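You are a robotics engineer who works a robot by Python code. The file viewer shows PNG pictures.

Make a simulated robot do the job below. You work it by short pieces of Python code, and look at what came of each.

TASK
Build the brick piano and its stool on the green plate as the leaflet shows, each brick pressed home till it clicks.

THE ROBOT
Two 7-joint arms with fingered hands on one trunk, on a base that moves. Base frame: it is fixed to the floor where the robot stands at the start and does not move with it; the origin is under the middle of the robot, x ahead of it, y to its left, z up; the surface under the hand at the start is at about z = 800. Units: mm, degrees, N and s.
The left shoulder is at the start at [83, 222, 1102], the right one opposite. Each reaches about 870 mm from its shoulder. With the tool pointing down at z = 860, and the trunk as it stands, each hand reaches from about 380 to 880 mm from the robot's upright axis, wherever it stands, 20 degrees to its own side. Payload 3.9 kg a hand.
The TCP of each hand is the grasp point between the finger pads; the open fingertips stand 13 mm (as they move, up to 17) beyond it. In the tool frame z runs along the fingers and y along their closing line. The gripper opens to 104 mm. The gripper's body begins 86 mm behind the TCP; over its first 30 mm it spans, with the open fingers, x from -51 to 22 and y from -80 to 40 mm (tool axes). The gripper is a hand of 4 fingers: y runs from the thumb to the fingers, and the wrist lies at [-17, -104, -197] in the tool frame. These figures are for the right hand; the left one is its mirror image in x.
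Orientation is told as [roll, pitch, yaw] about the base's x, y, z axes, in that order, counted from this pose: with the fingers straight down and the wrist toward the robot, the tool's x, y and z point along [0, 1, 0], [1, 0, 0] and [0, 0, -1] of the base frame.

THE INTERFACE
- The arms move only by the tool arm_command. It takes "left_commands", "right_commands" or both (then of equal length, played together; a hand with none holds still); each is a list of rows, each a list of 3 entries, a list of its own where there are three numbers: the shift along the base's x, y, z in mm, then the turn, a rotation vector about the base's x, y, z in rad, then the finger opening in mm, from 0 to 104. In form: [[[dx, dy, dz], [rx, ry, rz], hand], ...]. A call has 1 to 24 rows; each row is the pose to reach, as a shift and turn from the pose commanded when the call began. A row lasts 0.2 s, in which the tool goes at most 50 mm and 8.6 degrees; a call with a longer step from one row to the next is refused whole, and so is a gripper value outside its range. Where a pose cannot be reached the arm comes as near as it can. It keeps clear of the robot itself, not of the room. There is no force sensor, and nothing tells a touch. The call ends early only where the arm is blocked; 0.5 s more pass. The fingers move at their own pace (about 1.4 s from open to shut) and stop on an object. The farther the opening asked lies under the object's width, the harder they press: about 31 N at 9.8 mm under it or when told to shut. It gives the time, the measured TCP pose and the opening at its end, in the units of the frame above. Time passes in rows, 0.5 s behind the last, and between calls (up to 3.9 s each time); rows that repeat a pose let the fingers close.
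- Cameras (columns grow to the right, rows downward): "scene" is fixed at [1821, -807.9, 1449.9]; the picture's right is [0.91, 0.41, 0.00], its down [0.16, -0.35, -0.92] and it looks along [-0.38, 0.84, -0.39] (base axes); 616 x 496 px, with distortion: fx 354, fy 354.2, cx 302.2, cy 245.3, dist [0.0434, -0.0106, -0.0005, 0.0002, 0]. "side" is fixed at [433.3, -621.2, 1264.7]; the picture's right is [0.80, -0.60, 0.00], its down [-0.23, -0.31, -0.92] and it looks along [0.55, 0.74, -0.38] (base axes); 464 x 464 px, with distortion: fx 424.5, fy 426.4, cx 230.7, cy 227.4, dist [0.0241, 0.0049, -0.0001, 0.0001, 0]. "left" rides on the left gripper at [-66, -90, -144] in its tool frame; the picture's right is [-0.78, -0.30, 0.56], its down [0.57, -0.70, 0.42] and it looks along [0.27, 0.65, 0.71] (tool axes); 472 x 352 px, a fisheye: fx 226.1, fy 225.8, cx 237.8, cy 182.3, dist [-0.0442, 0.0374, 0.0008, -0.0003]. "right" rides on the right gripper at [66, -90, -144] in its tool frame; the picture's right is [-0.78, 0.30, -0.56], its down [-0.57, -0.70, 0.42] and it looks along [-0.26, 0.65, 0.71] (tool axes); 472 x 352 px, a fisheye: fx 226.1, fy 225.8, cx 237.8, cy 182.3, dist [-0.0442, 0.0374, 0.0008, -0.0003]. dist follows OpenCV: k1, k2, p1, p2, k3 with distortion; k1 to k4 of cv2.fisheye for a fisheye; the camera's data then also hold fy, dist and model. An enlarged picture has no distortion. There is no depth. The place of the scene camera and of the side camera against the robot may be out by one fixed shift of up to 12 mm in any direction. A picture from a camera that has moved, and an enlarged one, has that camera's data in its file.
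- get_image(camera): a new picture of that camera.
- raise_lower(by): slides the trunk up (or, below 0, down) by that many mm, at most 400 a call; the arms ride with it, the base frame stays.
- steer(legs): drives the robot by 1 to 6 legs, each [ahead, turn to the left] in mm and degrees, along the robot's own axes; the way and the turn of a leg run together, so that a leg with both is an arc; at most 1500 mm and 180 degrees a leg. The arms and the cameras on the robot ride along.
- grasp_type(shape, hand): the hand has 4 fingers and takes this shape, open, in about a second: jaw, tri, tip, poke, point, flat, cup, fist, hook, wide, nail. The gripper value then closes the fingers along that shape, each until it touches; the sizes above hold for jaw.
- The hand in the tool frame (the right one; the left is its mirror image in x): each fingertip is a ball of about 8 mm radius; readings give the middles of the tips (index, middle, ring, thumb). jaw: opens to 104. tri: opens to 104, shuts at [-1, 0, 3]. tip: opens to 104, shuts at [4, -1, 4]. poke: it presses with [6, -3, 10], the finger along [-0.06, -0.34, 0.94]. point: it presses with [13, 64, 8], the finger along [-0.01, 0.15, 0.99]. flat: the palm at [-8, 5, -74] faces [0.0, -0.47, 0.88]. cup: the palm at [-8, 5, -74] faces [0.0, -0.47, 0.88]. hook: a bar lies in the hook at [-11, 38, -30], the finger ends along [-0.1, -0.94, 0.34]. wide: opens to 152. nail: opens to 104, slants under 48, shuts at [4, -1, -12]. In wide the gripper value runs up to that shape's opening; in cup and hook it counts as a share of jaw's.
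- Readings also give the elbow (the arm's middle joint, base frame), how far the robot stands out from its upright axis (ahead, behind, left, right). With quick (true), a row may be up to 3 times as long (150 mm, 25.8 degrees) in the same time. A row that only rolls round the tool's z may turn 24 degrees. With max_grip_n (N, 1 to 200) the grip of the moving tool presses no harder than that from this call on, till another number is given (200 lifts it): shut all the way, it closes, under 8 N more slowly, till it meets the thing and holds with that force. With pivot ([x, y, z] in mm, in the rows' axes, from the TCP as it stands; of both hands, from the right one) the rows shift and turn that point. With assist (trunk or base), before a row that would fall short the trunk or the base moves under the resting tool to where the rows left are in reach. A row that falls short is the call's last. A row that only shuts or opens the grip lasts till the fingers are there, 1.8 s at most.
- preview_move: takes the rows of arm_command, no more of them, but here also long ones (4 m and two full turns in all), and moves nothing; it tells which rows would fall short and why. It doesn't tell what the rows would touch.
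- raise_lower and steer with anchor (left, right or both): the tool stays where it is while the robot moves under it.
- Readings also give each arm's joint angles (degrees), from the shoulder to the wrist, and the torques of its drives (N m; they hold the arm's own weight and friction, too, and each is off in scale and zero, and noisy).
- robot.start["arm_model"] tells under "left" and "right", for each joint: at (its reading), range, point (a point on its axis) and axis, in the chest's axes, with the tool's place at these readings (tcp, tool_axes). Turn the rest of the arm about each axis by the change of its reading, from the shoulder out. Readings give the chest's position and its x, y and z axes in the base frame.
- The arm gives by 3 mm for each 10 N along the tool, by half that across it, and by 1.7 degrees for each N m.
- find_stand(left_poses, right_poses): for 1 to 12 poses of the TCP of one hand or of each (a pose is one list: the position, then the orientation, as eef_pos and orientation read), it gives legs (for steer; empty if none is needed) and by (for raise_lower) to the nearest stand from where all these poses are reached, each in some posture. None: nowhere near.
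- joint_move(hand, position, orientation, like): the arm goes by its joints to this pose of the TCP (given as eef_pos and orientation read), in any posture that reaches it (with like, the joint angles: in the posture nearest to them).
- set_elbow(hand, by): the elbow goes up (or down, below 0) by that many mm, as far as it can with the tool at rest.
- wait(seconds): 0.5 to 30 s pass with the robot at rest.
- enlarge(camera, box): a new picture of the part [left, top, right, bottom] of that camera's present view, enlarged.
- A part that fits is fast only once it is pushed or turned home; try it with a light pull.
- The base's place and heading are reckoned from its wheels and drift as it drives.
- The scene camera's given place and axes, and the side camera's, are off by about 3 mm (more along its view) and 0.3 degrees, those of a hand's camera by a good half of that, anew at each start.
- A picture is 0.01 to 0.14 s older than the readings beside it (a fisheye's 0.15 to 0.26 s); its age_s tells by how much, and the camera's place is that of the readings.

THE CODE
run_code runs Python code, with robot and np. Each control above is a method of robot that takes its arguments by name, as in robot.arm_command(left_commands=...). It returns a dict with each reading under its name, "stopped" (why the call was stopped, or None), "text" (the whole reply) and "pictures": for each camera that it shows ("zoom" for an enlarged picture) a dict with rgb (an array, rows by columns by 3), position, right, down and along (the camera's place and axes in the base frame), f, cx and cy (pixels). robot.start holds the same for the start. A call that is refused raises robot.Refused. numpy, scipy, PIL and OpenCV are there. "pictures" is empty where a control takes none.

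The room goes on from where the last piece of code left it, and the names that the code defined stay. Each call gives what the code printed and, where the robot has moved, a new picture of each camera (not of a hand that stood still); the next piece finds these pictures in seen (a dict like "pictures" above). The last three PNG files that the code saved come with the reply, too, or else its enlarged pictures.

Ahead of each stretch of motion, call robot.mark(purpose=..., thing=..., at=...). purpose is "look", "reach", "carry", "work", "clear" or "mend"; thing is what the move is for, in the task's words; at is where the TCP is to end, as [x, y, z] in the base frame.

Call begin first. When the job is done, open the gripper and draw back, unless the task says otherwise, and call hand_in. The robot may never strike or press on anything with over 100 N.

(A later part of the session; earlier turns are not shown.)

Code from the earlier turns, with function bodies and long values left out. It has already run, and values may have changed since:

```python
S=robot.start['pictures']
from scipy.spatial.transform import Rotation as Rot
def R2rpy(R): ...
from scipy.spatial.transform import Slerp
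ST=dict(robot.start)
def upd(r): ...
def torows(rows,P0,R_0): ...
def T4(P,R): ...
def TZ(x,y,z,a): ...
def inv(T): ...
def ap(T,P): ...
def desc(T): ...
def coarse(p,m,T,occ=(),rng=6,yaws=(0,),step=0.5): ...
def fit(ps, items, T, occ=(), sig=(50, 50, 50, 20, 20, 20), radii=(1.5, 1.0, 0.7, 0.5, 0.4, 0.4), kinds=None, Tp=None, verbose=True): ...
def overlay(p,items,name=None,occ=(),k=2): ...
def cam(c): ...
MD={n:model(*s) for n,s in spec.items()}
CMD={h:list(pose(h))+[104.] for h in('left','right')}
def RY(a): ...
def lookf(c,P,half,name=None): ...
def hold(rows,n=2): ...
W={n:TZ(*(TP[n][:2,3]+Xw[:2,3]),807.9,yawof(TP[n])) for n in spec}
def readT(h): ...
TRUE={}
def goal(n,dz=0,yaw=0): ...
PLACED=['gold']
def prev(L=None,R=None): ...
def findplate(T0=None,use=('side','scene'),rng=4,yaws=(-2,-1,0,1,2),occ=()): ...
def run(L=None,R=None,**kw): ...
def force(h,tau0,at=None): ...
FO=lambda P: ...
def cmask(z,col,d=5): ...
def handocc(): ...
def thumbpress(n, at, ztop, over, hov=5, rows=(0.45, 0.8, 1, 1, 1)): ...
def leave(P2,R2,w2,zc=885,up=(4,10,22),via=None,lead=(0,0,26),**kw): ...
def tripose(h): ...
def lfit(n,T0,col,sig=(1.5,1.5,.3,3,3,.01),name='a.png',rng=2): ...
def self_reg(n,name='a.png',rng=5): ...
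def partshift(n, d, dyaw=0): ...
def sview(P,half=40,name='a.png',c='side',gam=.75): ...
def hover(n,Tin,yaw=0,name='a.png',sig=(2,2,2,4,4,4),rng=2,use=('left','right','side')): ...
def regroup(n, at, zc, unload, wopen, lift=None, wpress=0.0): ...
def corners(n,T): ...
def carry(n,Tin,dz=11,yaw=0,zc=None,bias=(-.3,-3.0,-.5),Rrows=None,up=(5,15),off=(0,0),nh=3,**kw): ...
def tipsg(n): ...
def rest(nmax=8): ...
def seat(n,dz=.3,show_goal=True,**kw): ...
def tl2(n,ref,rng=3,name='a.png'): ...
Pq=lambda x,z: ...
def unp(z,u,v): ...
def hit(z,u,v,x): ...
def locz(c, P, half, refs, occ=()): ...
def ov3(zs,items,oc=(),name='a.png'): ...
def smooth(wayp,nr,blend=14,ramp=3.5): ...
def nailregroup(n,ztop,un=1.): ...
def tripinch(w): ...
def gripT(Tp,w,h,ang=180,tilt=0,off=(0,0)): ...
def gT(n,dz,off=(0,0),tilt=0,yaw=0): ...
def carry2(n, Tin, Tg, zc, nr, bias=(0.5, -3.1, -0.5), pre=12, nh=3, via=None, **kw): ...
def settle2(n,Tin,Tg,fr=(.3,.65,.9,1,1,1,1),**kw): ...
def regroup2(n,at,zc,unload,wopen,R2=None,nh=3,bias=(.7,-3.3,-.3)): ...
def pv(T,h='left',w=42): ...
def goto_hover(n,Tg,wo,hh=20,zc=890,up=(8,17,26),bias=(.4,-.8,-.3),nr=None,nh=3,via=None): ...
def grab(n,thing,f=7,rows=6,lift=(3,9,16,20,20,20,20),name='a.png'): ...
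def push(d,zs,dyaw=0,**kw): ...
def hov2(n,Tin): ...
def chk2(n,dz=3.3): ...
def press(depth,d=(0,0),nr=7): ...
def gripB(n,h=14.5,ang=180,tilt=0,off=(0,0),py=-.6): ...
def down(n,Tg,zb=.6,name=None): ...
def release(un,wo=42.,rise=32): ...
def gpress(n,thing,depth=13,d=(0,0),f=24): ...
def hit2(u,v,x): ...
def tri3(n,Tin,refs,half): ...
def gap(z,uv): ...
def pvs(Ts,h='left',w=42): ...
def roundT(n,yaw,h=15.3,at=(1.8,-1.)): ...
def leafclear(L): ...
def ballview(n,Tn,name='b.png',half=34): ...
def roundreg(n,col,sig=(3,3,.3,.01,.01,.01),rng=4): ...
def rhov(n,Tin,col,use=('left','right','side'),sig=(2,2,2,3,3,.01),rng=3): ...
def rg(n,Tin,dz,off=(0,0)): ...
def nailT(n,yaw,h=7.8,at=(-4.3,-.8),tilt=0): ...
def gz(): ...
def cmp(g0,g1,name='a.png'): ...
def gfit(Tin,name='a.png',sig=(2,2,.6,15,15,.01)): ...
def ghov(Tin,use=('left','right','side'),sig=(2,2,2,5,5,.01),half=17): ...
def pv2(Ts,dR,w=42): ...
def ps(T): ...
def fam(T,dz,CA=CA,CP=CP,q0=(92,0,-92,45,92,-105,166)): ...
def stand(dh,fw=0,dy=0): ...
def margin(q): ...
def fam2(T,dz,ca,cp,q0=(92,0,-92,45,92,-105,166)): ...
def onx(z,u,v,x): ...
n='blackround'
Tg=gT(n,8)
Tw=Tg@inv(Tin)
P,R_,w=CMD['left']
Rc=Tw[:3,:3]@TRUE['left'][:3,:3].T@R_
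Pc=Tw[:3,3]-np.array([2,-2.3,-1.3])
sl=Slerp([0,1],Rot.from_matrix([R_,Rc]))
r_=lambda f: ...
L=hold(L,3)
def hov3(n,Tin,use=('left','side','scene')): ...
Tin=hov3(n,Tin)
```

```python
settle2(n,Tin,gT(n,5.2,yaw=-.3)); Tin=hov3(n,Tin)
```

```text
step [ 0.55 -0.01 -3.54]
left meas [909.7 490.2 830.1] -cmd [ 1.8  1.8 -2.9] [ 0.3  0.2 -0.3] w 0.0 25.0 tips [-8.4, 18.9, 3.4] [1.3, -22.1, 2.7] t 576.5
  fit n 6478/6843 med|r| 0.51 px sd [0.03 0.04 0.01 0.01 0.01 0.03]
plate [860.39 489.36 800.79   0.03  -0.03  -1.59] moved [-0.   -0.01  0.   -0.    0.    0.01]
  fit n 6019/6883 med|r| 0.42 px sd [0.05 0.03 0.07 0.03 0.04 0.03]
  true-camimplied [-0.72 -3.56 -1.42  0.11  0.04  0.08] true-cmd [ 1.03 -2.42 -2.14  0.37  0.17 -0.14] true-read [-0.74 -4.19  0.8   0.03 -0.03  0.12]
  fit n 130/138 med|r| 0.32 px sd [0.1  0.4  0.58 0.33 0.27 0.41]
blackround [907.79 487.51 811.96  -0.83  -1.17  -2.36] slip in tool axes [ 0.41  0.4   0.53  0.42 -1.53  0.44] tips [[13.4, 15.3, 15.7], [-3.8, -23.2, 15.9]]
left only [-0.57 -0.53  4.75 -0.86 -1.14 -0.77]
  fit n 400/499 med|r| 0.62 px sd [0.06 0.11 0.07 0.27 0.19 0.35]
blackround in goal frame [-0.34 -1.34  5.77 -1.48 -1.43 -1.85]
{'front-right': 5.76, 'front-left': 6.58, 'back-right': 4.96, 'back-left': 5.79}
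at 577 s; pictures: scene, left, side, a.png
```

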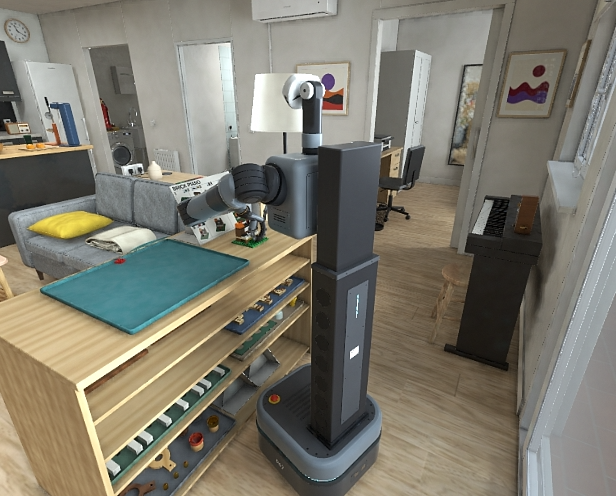

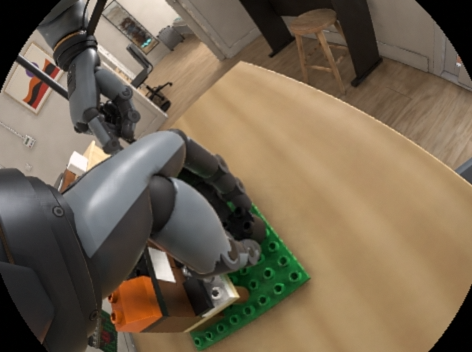

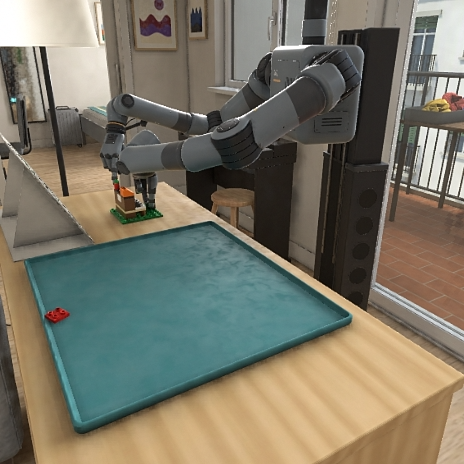

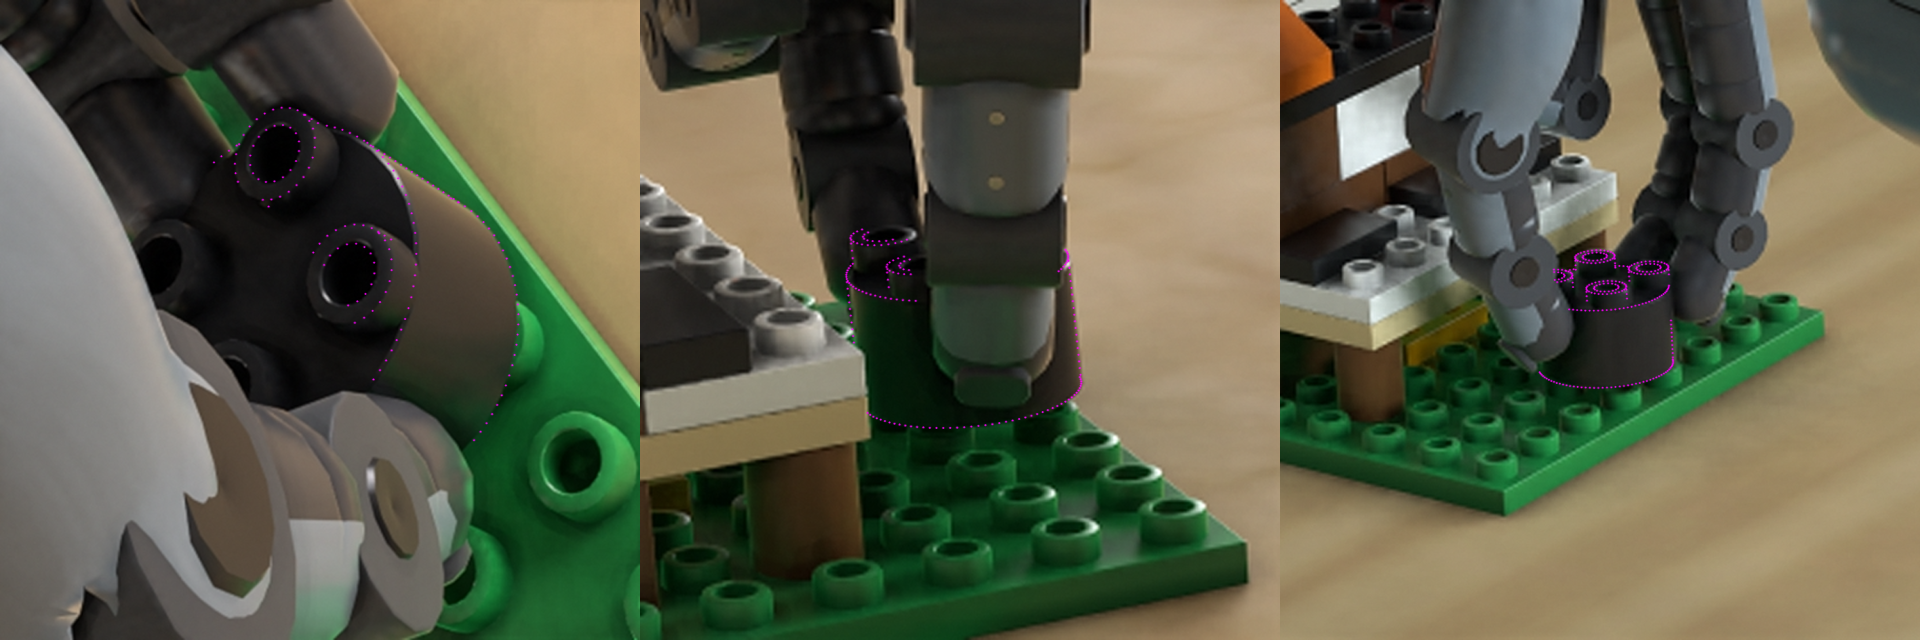

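```python
Tg=gT(n,4.9,off=(0,-.25),yaw=-.4)@T4([0,0,0],Rot.from_euler('xy',[-.4,-.3],degrees=True).as_matrix())
settle2(n,Tin,Tg); Tin=hov3(n,Tin)
```

```text
step [ 0.72  0.76 -0.91]
left meas [909.6 490.1 831.6] -cmd [ 1.   0.9 -0.5] [ 0.2  0.  -0.1] w 0.0 25.0 tips [-8.4, 18.9, 3.4] [1.3, -22.1, 2.7] t 578.1
  fit n 6548/6943 med|r| 0.51 px sd [0.03 0.04 0.01 0.01 0.01 0.03]
plate [860.39 489.36 800.79   0.03  -0.03  -1.59] moved [-0.    0.    0.   -0.    0.    0.01]
  fit n 6059/6870 med|r| 0.42 px sd [0.05 0.03 0.07 0.04 0.04 0.03]
  true-camimplied [-0.59 -2.27 -0.17  0.04 -0.04  0.15] true-cmd [ 1.21 -3.17 -1.6   0.2  -0.01  0.15] true-read [ 0.26 -4.08 -1.07 -0.03 -0.06  0.27]
  fit n 130/139 med|r| 0.38 px sd [0.11 0.41 0.57 0.33 0.27 0.41]
blackround [908.58 487.81 811.52   0.16  -0.43   0.11] slip in tool axes [ 0.18  0.81  1.13 -0.66  0.25 -1.8 ] tips [[13.4, 15.2, 15.8], [-4.3, -23.1, 16.1]]
left only [ 0.22 -0.21  4.31  0.13 -0.4   1.69]
  fit n 417/510 med|r| 0.64 px sd [0.06 0.11 0.07 0.27 0.18 0.34]
blackround in goal frame [ 0.52 -1.11  5.41 -0.3  -0.45  1.01]
{'front-right': 5.45, 'front-left': 5.61, 'back-right': 5.2, 'back-left': 5.36}
at 578 s; pictures: scene, side, a.png
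```

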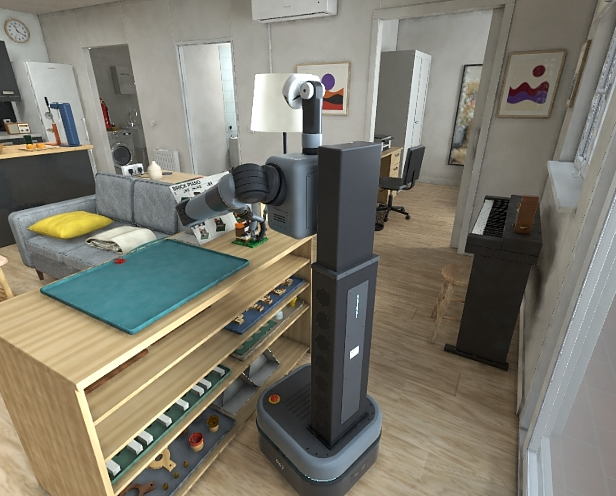

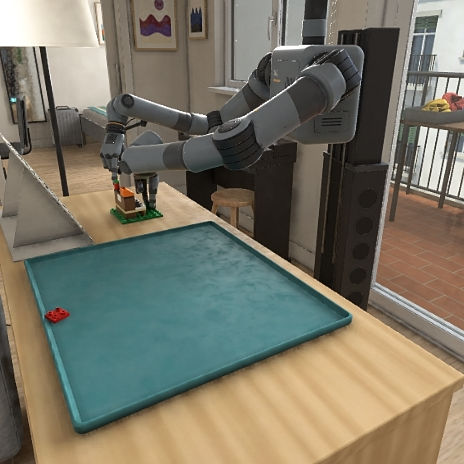

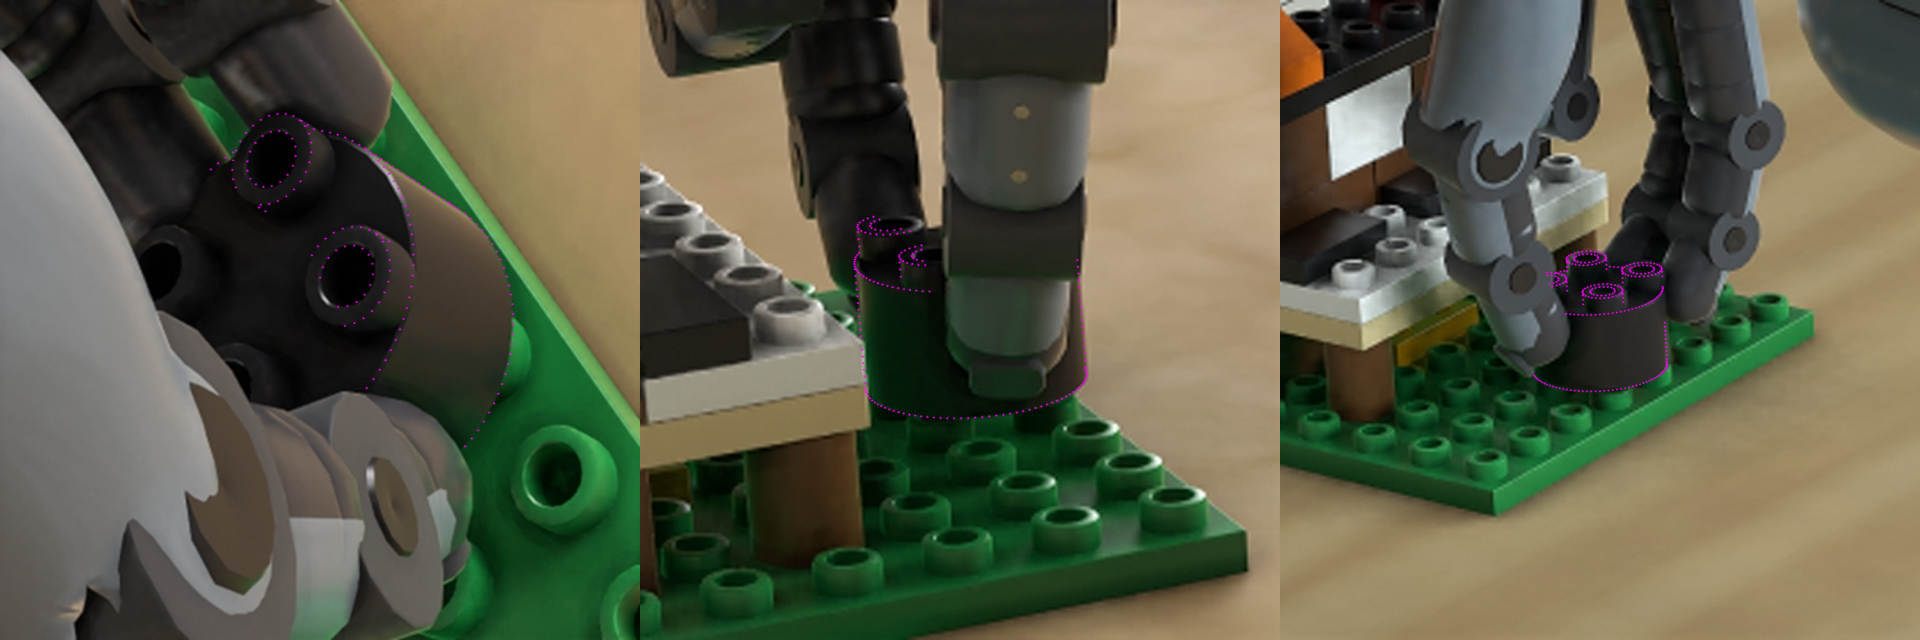

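```python
robot.mark(purpose='work',thing='black round brick',at=[float(x) for x in (gT(n,0)@inv(Tin))[:3,3]])
push((-.4,.7),(.3,1.2,2.6,4.0),dyaw=-.9); Tin=hov3(n,Tin)
```

```text
left meas [909.9 491.5 828.5] -cmd [1.7 1.6 0.4] [ 0.3  0.  -0.1] w 0.0 23.3 tips [-8.4, 18.9, 3.4] [-0.4, -22.5, 3.3] t 579.6
[ 0.3 -1.8  4.4] [[-8.4, 18.9, 3.4], [11.5, 19.2, 3.7], [29.6, -4.3, -63.9], [-0.4, -22.5, 3.3]]
  fit n 6461/6834 med|r| 0.50 px sd [0.03 0.04 0.01 0.01 0.01 0.04]
plate [860.41 489.46 800.79   0.02  -0.03  -1.51] moved [ 0.02  0.1   0.   -0.    0.    0.07]
  fit n 6183/7051 med|r| 0.43 px sd [0.05 0.03 0.07 0.03 0.04 0.03]
  true-camimplied [-1.13 -2.98 -0.97  0.   -0.    0.15] true-cmd [ 0.95 -2.41  0.04  0.29  0.04  0.08] true-read [-0.7  -4.02 -0.33 -0.03  0.02  0.21]
  fit n 114/117 med|r| 0.34 px sd [0.13 0.49 0.66 0.38 0.28 0.47]
blackround [908.13 488.72 809.53   0.39  -0.5   -1.84] slip in tool axes [ 0.13  0.28  0.74 -0.58  0.02  0.29] tips [[12.9, 16.0, 15.3], [-2.4, -23.3, 15.1]]
left only [-0.27  0.53  2.32  0.37 -0.47 -0.33]
  fit n 363/460 med|r| 0.59 px sd [0.06 0.12 0.07 0.3  0.19 0.38]
blackround in goal frame [-0.11  0.03  3.14  0.39 -0.49 -0.87]
{'front-right': 3.39, 'front-left': 3.17, 'back-right': 3.11, 'back-left': 2.9}
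at 580 s; pictures: scene, side, a.png
```

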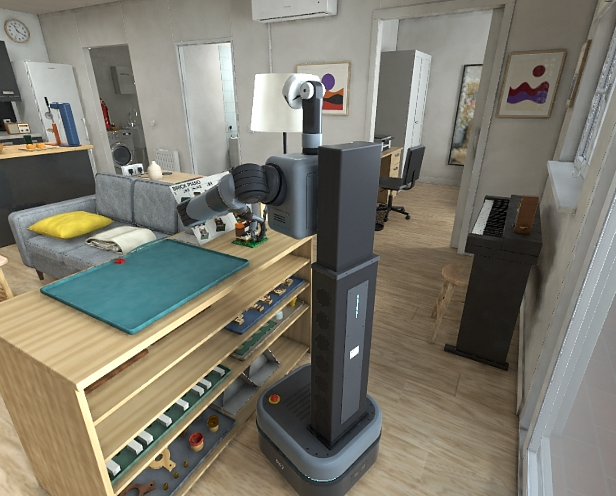

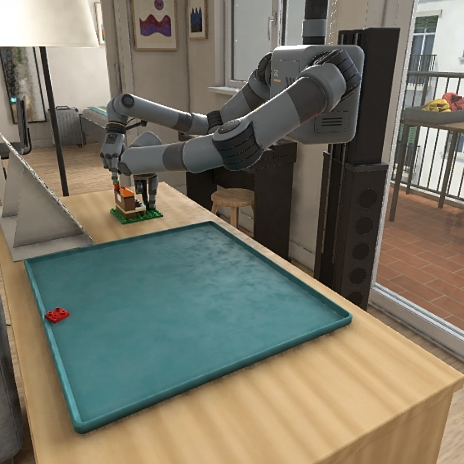

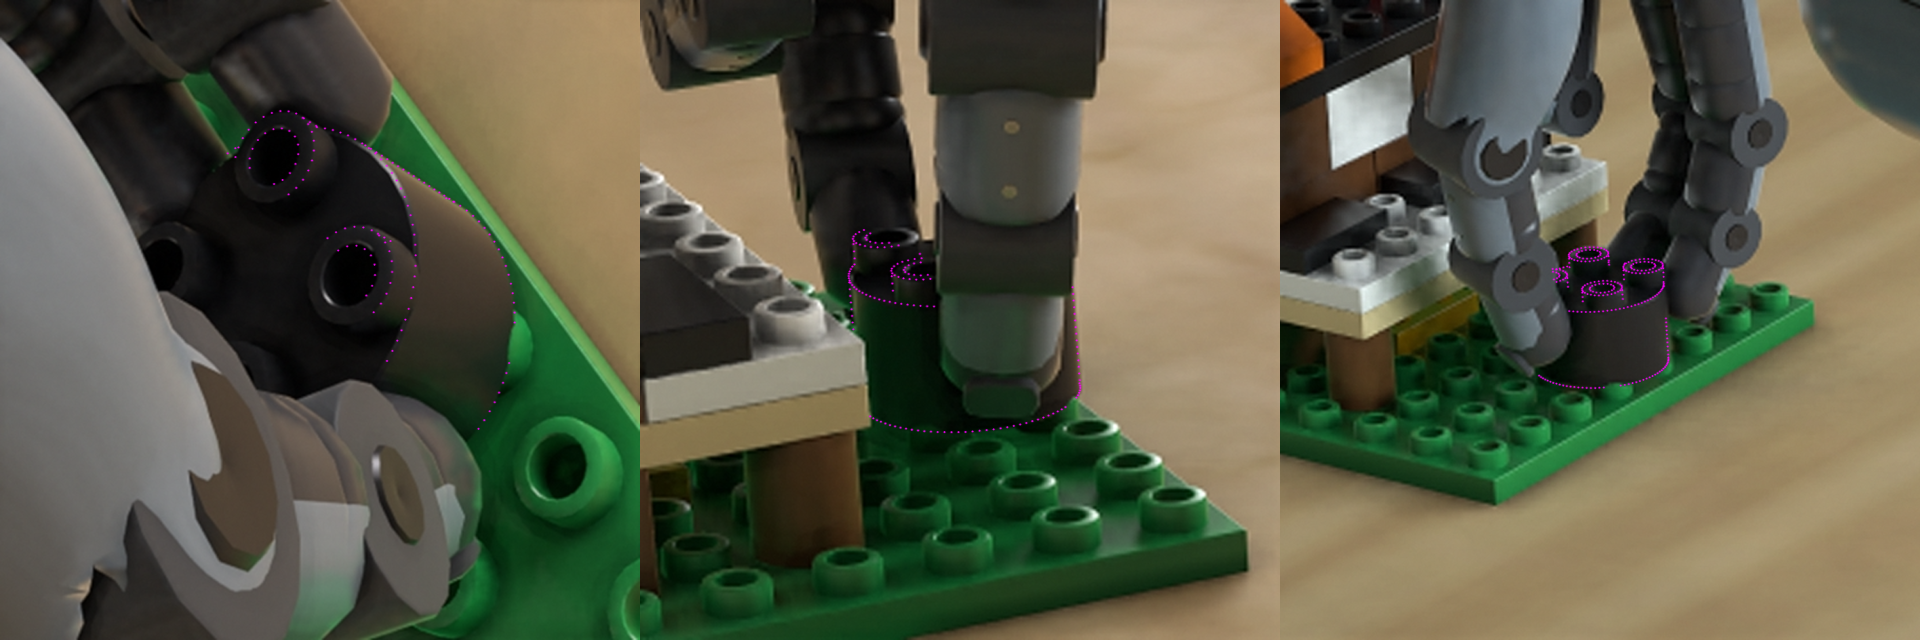

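```python
P,R_,w=CMD['left']; tau0=np.array(ST['left_joint torques'])
run([(P+[0,0,-13*z],R_,0.) for z in (0,.04,.2,.44,.68,.88,1,1,1,1)],max_grip_n=24); print(force('left',tau0),ST['left_fingertips'])
T=seat(n,use=('left','side','scene'))
```

```text
left meas [910.3 492.1 824.7] -cmd [2.1 2.2 9.6] [ 0.6  0.1 -0. ] w 0.0 21.3 tips [-8.0, 18.0, 3.8] [0.6, -21.2, 3.0] t 581.7
[-2.7  2.9 10.3] [[-8.0, 18.0, 3.8], [11.2, 17.9, 2.8], [29.6, -4.3, -63.9], [0.6, -21.2, 3.0]]
  fit n 6374/6773 med|r| 0.51 px sd [0.03 0.04 0.01 0.01 0.01 0.04]
plate [860.47 489.7  800.79   0.02  -0.03  -1.4 ] moved [ 0.06  0.23 -0.   -0.    0.    0.12]
  fit n 6401/7681 med|r| 0.40 px sd [0.05 0.03 0.07 0.04 0.04 0.03]
  true-camimplied [-1.05 -3.84 -1.08  0.07  0.07  0.13] true-cmd [ 1.35 -2.23  8.74  0.72  0.18  0.24] true-read [-0.71 -4.44 -0.83  0.08  0.12  0.26]
  fit n 331/432 med|r| 0.69 px sd [0.07 0.13 0.08 0.31 0.2  0.35]
blackround in goal frame [-0.2   0.1   0.07  0.2   0.35 -0.53]
  tips in goal frame [[12.4, 15.4, 13.2], [-3.4, -21.5, 13.2]]
tips [[12.4, 15.4, 13.2], [-6.5, 18.9, 14.3], [-3.4, -21.5, 13.2]] mean [ 0.8  4.3 13.6]
{'front-right': 0.03, 'front-left': -0.08, 'back-right': 0.23, 'back-left': 0.12}
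at 582 s; pictures: scene, left, side, a.png
```

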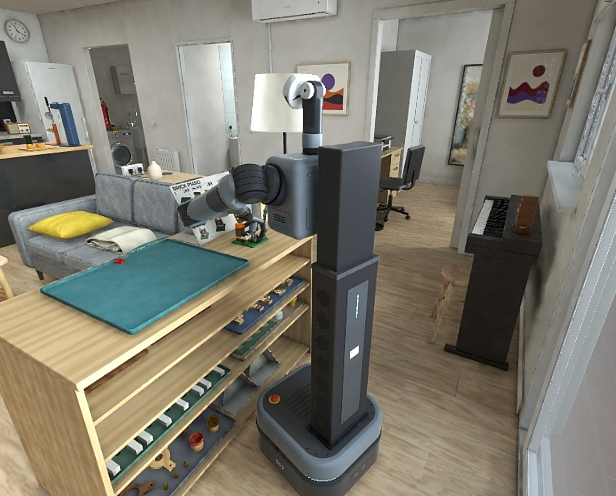

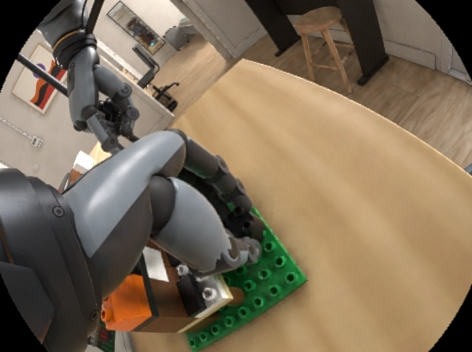

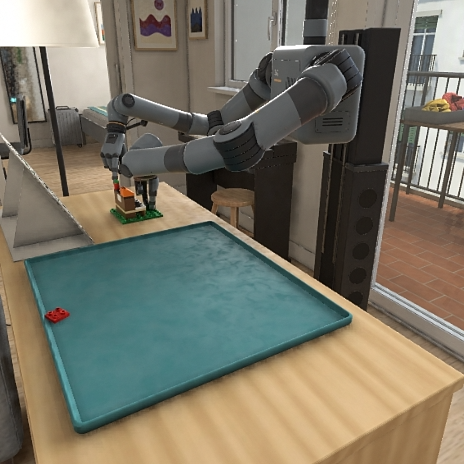

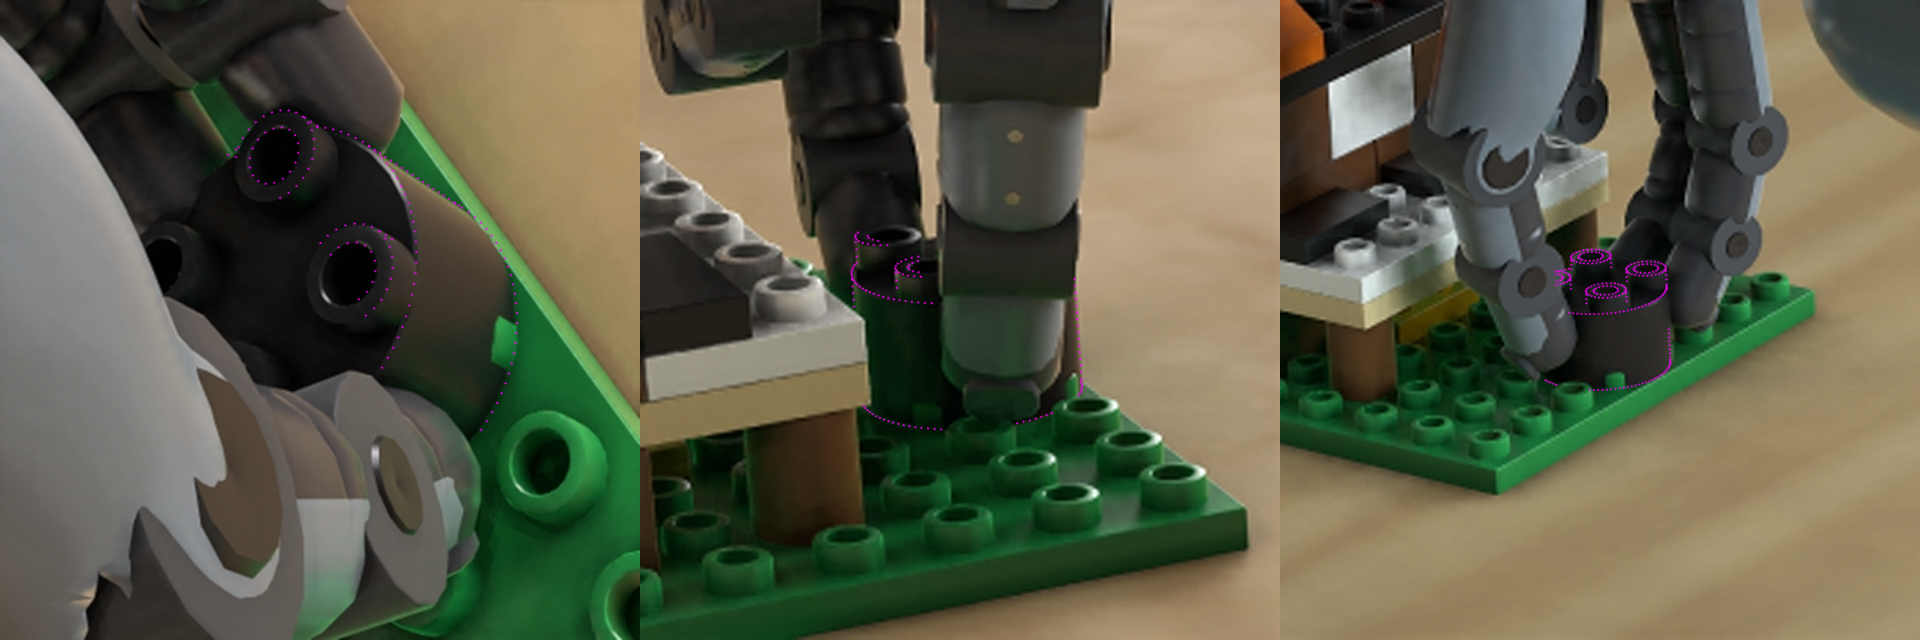

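```python
PLACED.append(n); W[n]=goal(n)
robot.mark(purpose='clear',thing='black round brick',at=[float(x) for x in CMD['left'][0]+[0,0,45]])
run(release(9.5,wo=40.,rise=36),max_grip_n=8)
upd(robot.grasp_type(shape='nail',hand='left')); CMD['left'][2]=104.; print(ST['left_fingertips'],ST['left_joint angles'])
for c in('side','scene'): S[c]=cam(c)
n='red22'; P0=W[n][:3,3]
ZR=[lookf(c,P0+[0,0,5]+FO(P0),48) for c in('side','scene')]
TR=[]
for z in ZR:
    zm=cmask(z,'red',5); T=coarse(zm,MD[n],TZ(*FO(P0),0)@W[n],rng=5,yaws=(-2,0,2)); T=fit(zm,MD[n],T,sig=(5,5,.05,.01,.01,5),radii=(2,1.5,1,.7,.5)); print(desc(T),FO(P0)); TR.append(T)
for z,T,nm in zip(ZR,TR,'ab'):
    z=dict(z); z['rgb']=(255*(z['rgb']/255.)**.7).astype(np.uint8); im=overlay(z,[(MD[n],T)],nm+'.png'); print(np.array(im).shape,z['rgb'].shape)
```

```text
left meas [911.1 491.  859.8] -cmd [ 2.9  1.1 -0.8] [ 0.2 -0.1 -0.1] w 40.0 41.0 tips [-8.5, 28.1, 4.1] [0.4, -29.1, 3.2] t 583.7
[[-11.3, 59.0, 3.3], [10.4, -3.2, -44.0], [30.2, -6.8, -53.6], [0.9, -58.3, 0.5]] [59.9, 30.5, -67.6, 74.6, -88.5, 49.3, 140.3]
  fit n 315/318 med|r| 0.29 px sd [0.05 0.11 0.05 0.01 0.01 0.27]
[530.37  29.78 807.9    0.     0.    21.97] [ 1.6335077  -4.16753851  0.        ]
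  fit n 291/309 med|r| 0.37 px sd [0.15 0.11 0.05 0.01 0.01 0.39]
[526.75  28.55 807.9    0.    -0.    21.78] [ 1.6335077  -4.16753851  0.        ]
(928, 928, 3) (464, 464, 3)
(1000, 1232, 3) (500, 616, 3)
at 587 s; pictures: scene, left, side, a.png, b.png
```

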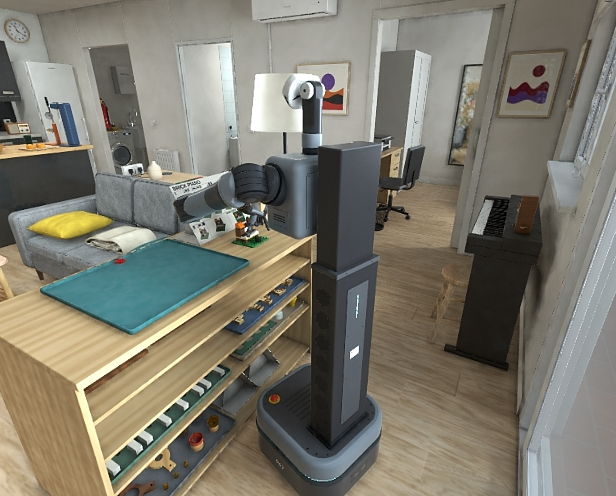

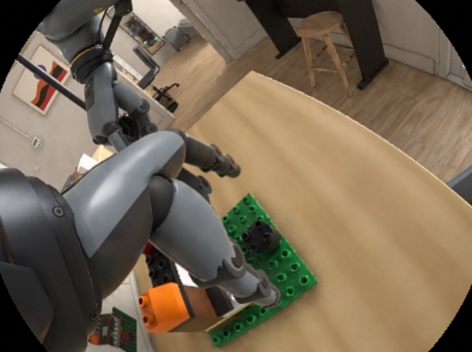

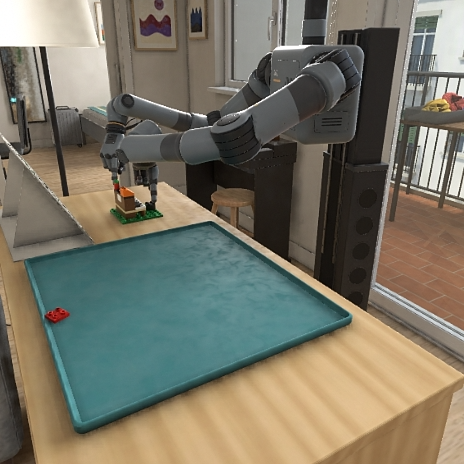

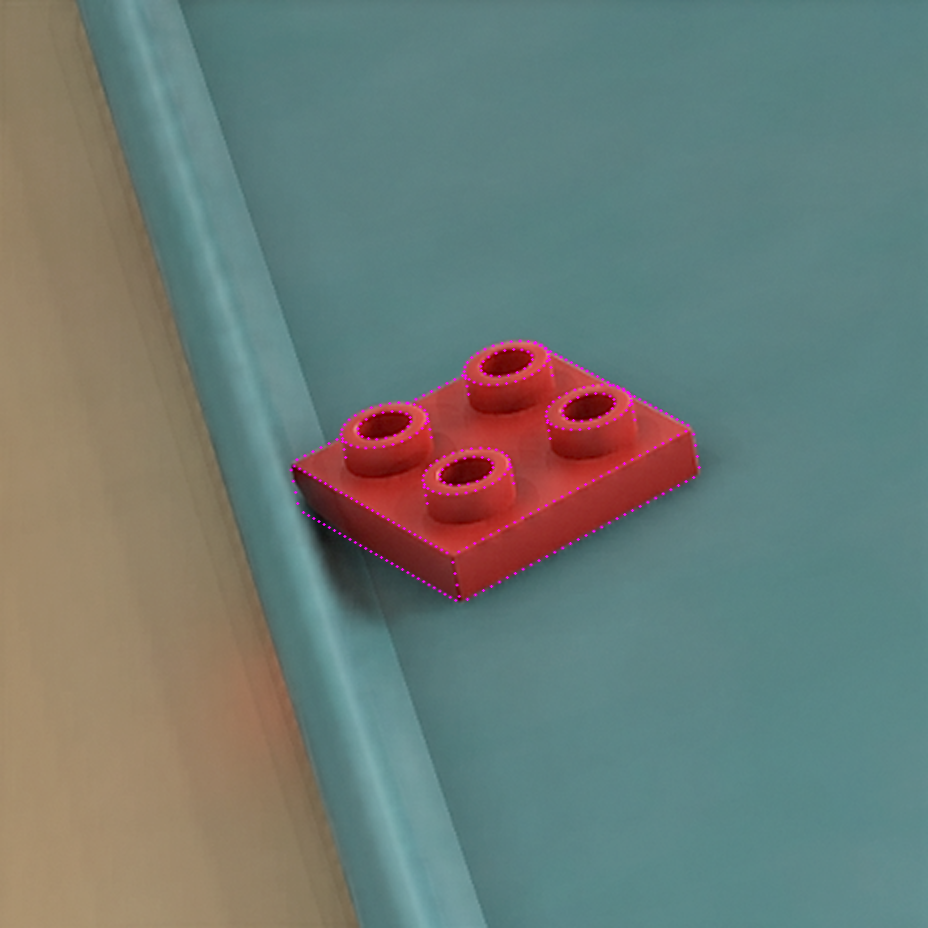

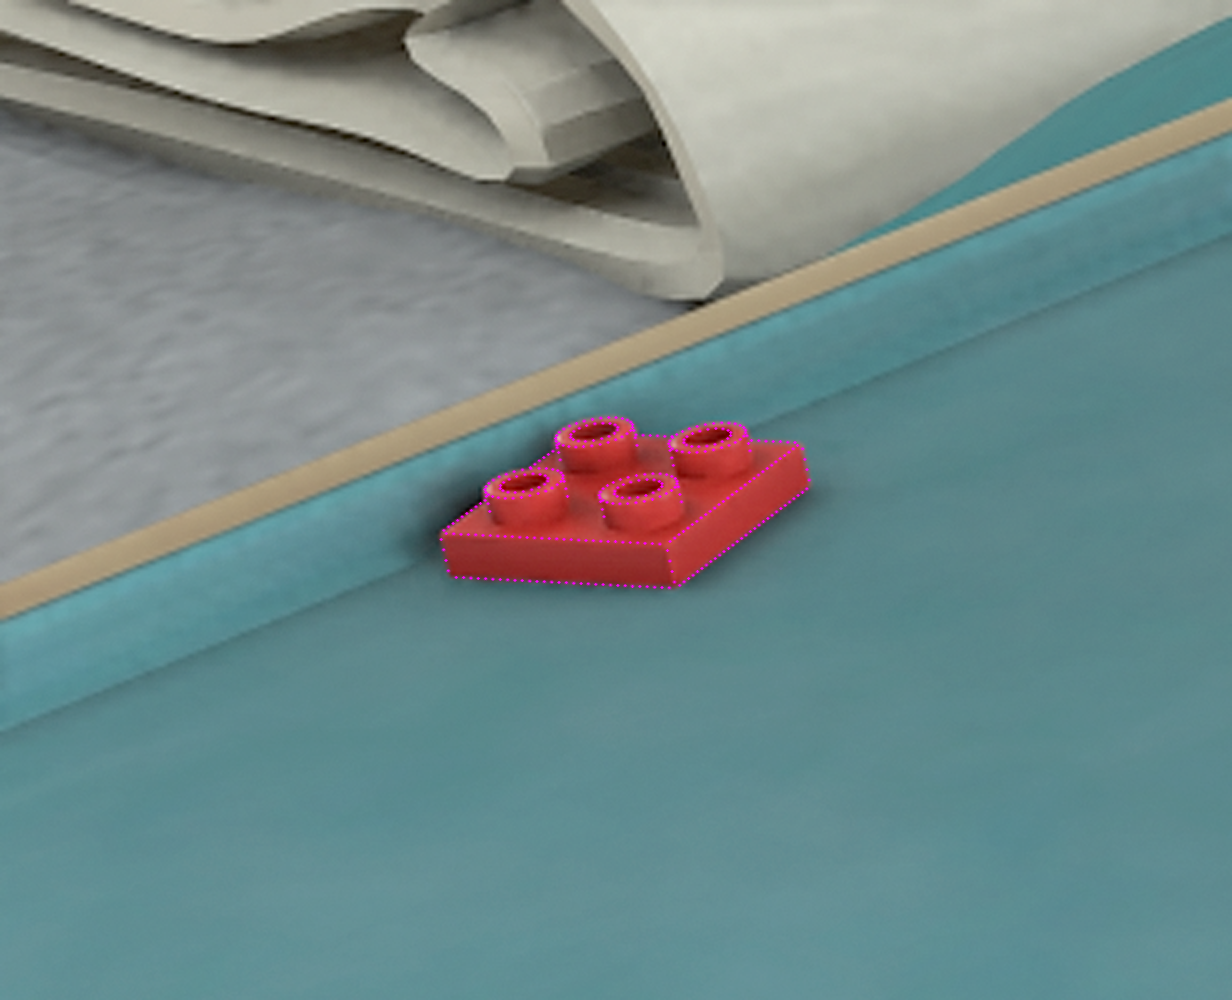

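```python
W[n]=TZ(526.6,33.3,807.9,21.9)
def lean(a,b=0): return Rot.from_euler('y',a,degrees=True).as_matrix()@Rot.from_euler('x',b,degrees=True).as_matrix()
Rd=RY(210.4)@lean(6); itip=np.array([-10.6,38.,3.7]); print(ap(T4([0,0,0],Rd),[itip,[0,-38.5,2.3]]).round(1))
Td=T4(W[n][:3,3]+[0,0,14.5]-Rd@itip,Rd); print(Td[:3,3])
P,R_,w=CMD['left']; P2=Td[:3,3]+[0,0,20]-np.array([0.5,0,-1.5])
L=smooth([(P,R_,w),(P+[10,-50,14],RY(82),95.),(np.array([890,300,878.]),RY(112),75.),(P2+[45,30,22],RY(204)@lean(5),60.),(P2,Rd,60.)],21,blend=25,ramp=2.3)
L=hold(L,3); print([np.round(l[0]).tolist() for l in L],[round(float(np.degrees(Rot.from_matrix(L[i+1][1]@L[i][1].T).magnitude())),1) for i in range(len(L)-1)],leafclear(L))
t=robot.preview_move(left_commands=torows(L,P,R_))['text']; print(t[:700])
```

```text
[[-37.9 -10.5  -4.8]
 [ 33.3  19.3  -2.3]]
[564.51438176  43.77030425 827.18773272]
[[910.0, 479.0, 864.0], [915.0, 452.0, 871.0], [913.0, 416.0, 875.0], [906.0, 381.0, 876.0], [899.0, 345.0, 877.0], [891.0, 311.0, 878.0], [873.0, 286.0, 878.0], [850.0, 268.0, 877.0], [826.0, 249.0, 876.0], [803.0, 230.0, 876.0], [780.0, 211.0, 875.0], [757.0, 193.0, 875.0], [733.0, 174.0, 874.0], [710.0, 155.0, 873.0], [687.0, 136.0, 873.0], [663.0, 118.0, 872.0], [640.0, 99.0, 871.0], [617.0, 80.0, 870.0], [590.0, 61.0, 861.0], [570.0, 48.0, 852.0], [564.0, 44.0, 849.0], [564.0, 44.0, 849.0], [564.0, 44.0, 849.0], [564.0, 44.0, 849.0]] [2.4, 6.1, 7.6, 7.6, 7.6, 7.6, 7.6, 7.6, 7.6, 7.6, 7.6, 7.6, 7.6, 7.6, 7.6, 7.6, 7.6, 5.4, 2.8, 0.9, 0.0, 0.0, 0.0] [220, 225, 220, 207, 195, 183, 165, 147, 128, 105, 92, 96, 114, 140, 165, 188, 170, 150, 140, 141, 143, 143, 143, 143]
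left hand would fall short: row 13, 14, 15, 16, 17, 18, 19, 20, 21, 22, 23, 24 (row 13: joint 5, 7 at its end (1 is at the shoulder); short by 28.0 mm and 8.0 degrees; another posture of the arm reaches the last pose; with assist the robot looks for a place from which the rows are in reach)
left fingertips at the last pose, as now bent (base frame): [[510.0, 26.0, 843.0], [572.0, 41.0, 894.0], [585.0, 28.0, 904.0], [618.0, 75.0, 846.0]]
at 589 s; pictures: scene, side
```

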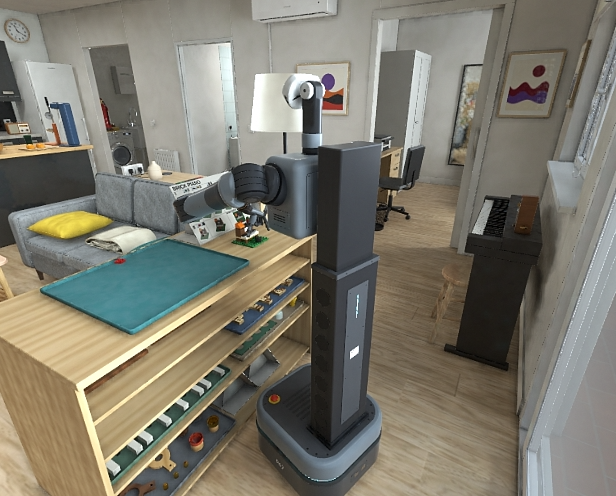

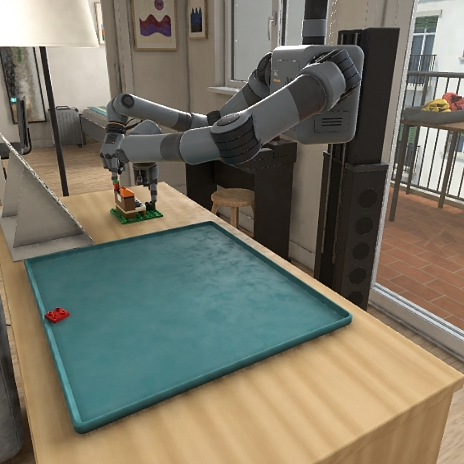

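```python
def tryway(vias):
    P,R_,w=CMD['left']; pts=[(P,R_,w),(P+[10,-50,14],RY(80),95.)]+vias+[(P2+[45,10,22],RY(204)@lean(5),60.),(P2,Rd,60.)]
    L=smooth(pts,24,blend=25,ramp=2.)
    ms=max(np.linalg.norm(L[i+1][0]-L[i][0]) for i in range(23)); mr=max(np.degrees(Rot.from_matrix(L[i+1][1]@L[i][1].T).magnitude()) for i in range(23))
    t=robot.preview_move(left_commands=torows(L,P,R_))['text'].split('\n')[0]; return L,round(ms),round(mr,1),t[:150]
for v in [[(np.array([890,150,880.]),RY(105),70.)],[(np.array([890,60,880.]),RY(120),70.)],[(np.array([880,0,880.]),RY(135),70.)],[(np.array([830,100,880.]),RY(110),70.)],[(np.array([830,50,880.]),RY(130),70.)],[(np.array([900,200,880.]),RY(125),70.)],[(np.array([900,100,880.]),RY(140),70.)],[(np.array([780,100,880.]),RY(135),70.)]]:
    o=tryway(v); print(v[0][0],R2rpy(v[0][1]).round(0),o[1:])
```

```text
[890. 150. 880.] [  0.   0. 105.] (40, np.float64(8.0), 'left hand would fall short: row 18, 19, 20, 21, 22, 23, 24 (row 18: joint 5, 7 at its end (1 is at the shoulder); short by 15.0 mm and 6.0 degrees; an')
[890.  60. 880.] [  0.   0. 120.] (41, np.float64(8.2), 'left hand would fall short: row 18, 19, 20, 21, 22, 23, 24 (row 18: joint 5, 7 at its end (1 is at the shoulder); short by 6.0 mm and 2.0 degrees; ano')
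[880.   0. 880.] [  0.   0. 135.] (40, np.float64(8.0), 'every row is in reach')
[830. 100. 880.] [  0.   0. 110.] (42, np.float64(8.3), 'left hand would fall short: row 18, 19, 20, 21, 22, 23, 24 (row 18: joint 5, 7 at its end (1 is at the shoulder); short by 6.0 mm and 3.0 degrees; ano')
[830.  50. 880.] [  0.   0. 130.] (39, np.float64(7.9), 'left hand would fall short: row 18, 19, 20, 21, 22, 23, 24 (row 18: joint 5, 7 at its end (1 is at the shoulder); short by 7.0 mm and 3.0 degrees; ano')
[900. 200. 880.] [  0.   0. 125.] (33, np.float64(6.7), 'left hand would fall short: row 16, 17, 18, 19, 20, 21, 22, 23, 24 (row 16: joint 5, 7 at its end (1 is at the shoulder); short by 18.0 mm and 5.0 deg')
[900. 100. 880.] [  0.   0. 140.] (34, np.float64(6.9), 'left hand would fall short: row 17, 18, 19, 20, 21, 22, 23, 24 (row 17: joint 5, 7 at its end (1 is at the shoulder); short by 16.0 mm and 4.0 degrees')
[780. 100. 880.] [  0.   0. 135.] (37, np.float64(7.4), 'left hand would fall short: row 18, 19, 20, 21, 22, 23, 24 (row 18: joint 5, 7 at its end (1 is at the shoulder); short by 18.0 mm and 8.0 degrees; an')
at 594 s; pictures: scene, side
```

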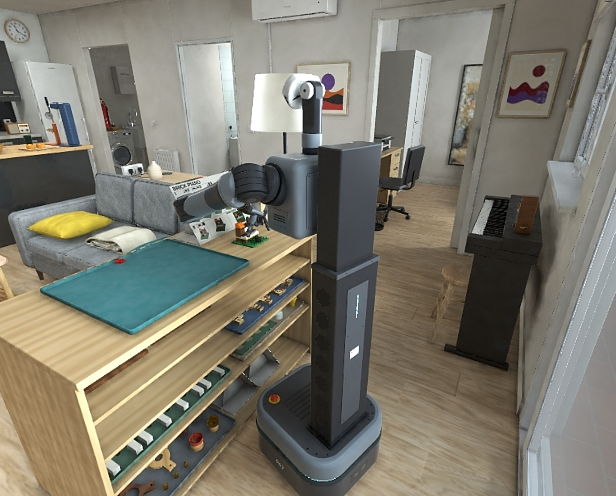

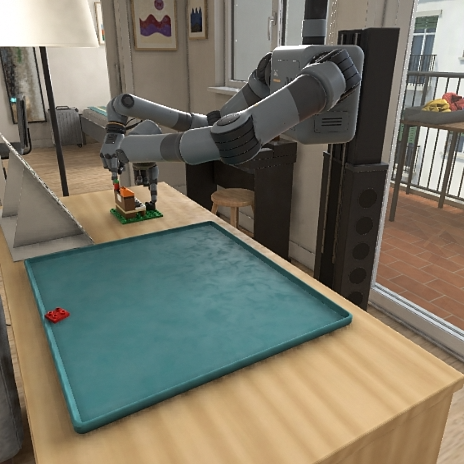

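```python
print((RY(120)@lean(0,-20))@np.array([0,.6,.8]))
res=[]
for p,y,t_ in [((860,250,885),115,-15),((860,250,885),115,-28),((850,200,885),130,-15),((850,200,885),130,-28),((860,130,885),130,-12),((860,130,885),120,-22),((860,60,885),135,-8),((820,160,885),120,-25)]:
    o=tryway([(np.array(p,float),RY(y)@lean(0,t_),70.)]); print(p,y,t_,o[1:3],o[3][:70]); res.append(o)
```

```text
[-0.41871584  0.72523711 -0.54654201]
(860, 250, 885) 115 -15 (34, np.float64(6.8)) left hand would fall short: row 16, 17, 18, 19, 20, 21, 22, 23, 24 (ro
(860, 250, 885) 115 -28 (32, np.float64(7.2)) every row is in reach
(850, 200, 885) 130 -15 (32, np.float64(6.7)) left hand would fall short: row 16, 17, 18, 19, 20, 21, 22, 23, 24 (ro
(850, 200, 885) 130 -28 (32, np.float64(7.1)) left hand would fall short: row 17, 18, 19, 20, 21, 22, 23, 24 (row 17
(860, 130, 885) 130 -12 (36, np.float64(7.2)) left hand would fall short: row 17, 18, 19, 20, 21, 22, 23, 24 (row 17
(860, 130, 885) 120 -22 (39, np.float64(7.7)) every row is in reach
(860, 60, 885) 135 -8 (38, np.float64(7.5)) left hand would fall short: row 19, 20, 21, 22, 23, 24 (row 19: joint 
(820, 160, 885) 120 -25 (38, np.float64(7.6)) every row is in reach
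at 598 s; pictures: scene, side
```

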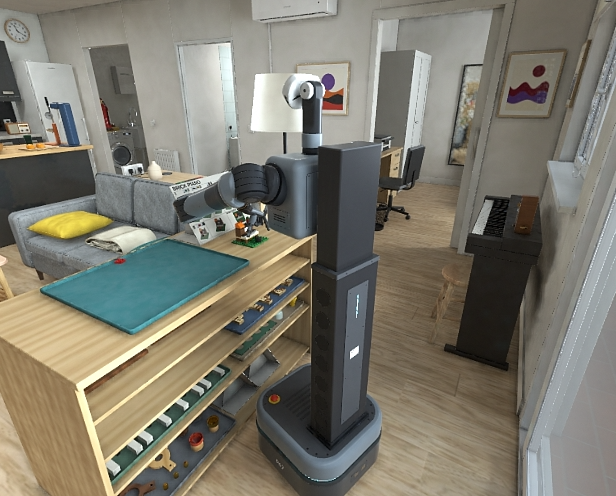

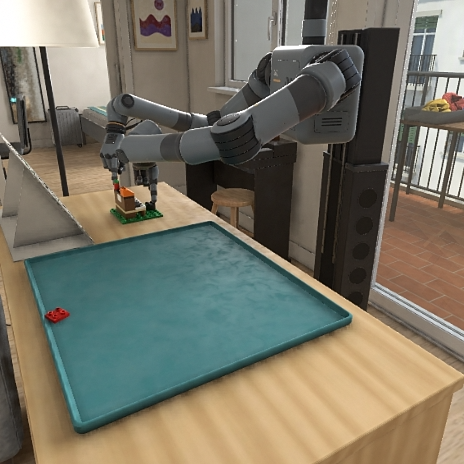

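```python
P,R_,w=CMD['left']
pts=[(P,R_,w),(P+[10,-50,16],RY(80),95.),(np.array([855,235,892.]),RY(114)@lean(0,-29),70.),(P2+[45,20,22],RY(204)@lean(5),60.),(P2,Rd,60.)]
L=hold(smooth(pts,22,blend=25,ramp=2.),2); print([np.round(l[0]).tolist() for l in L],leafclear(L),max(np.degrees(Rot.from_matrix(L[i+1][1]@L[i][1].T).magnitude()) for i in range(23)))
assert prev(L)
robot.mark(purpose='reach',thing='red 2x2 plate',at=[float(x) for x in Td[:3,3]])
run(L); print(ST['left_joint angles'],ST['left_fingertips'])
for c in('side','scene'): S[c]=cam(c)
self_reg(n); ballview(n,W[n],half=42)
```

```text
[[911.0, 477.0, 865.0], [915.0, 445.0, 874.0], [909.0, 408.0, 879.0], [897.0, 372.0, 882.0], [886.0, 335.0, 885.0], [875.0, 298.0, 887.0], [863.0, 262.0, 890.0], [849.0, 232.0, 891.0], [829.0, 217.0, 890.0], [808.0, 202.0, 888.0], [787.0, 188.0, 886.0], [767.0, 174.0, 884.0], [746.0, 159.0, 883.0], [725.0, 145.0, 881.0], [705.0, 130.0, 879.0], [684.0, 116.0, 877.0], [664.0, 102.0, 875.0], [643.0, 87.0, 874.0], [622.0, 73.0, 872.0], [597.0, 59.0, 864.0], [572.0, 47.0, 853.0], [564.0, 44.0, 849.0], [564.0, 44.0, 849.0], [564.0, 44.0, 849.0]] [221, 228, 222, 212, 203, 195, 196, 194, 173, 151, 135, 128, 131, 144, 164, 189, 209, 194, 168, 148, 143, 143, 143, 143] 7.9597545126421965
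every row is in reach
left meas [566.4  47.5 848.1] -cmd [ 2.4  3.7 -0.6] [-0.  -0.1 -0. ] w 60.0 60.6 tips [-11.0, 36.5, -3.1] [0.7, -38.9, -4.8] t 605.1
[67.3, 58.5, -92.2, 69.8, 53.3, -61.7, 92.8] [[-11.0, 36.5, -3.1], [11.0, -2.8, -45.5], [30.2, -6.8, -53.6], [0.7, -38.9, -4.8]]
  fit n 327/331 med|r| 0.33 px sd [0.12 0.2  0.26 0.17 0.17 0.14]
  true-camimplied [-2.74  0.68 -0.92  0.15  0.05  0.15] true-cmd [ 0.88  2.63 -0.7   0.02 -0.17  0.2 ] true-read [-1.51 -1.1  -0.11  0.05 -0.04  0.2 ]
tips in part frame [[2.6, 3.5, 41.9], [44.0, -7.8, 86.5], [78.9, 3.6, 45.0]]
side offset [ 3.8 -3.4 -0. ]
scene offset [ 0.1 -4.7 -0. ]
at 605 s; pictures: scene, left, side, a.png, b.png
```

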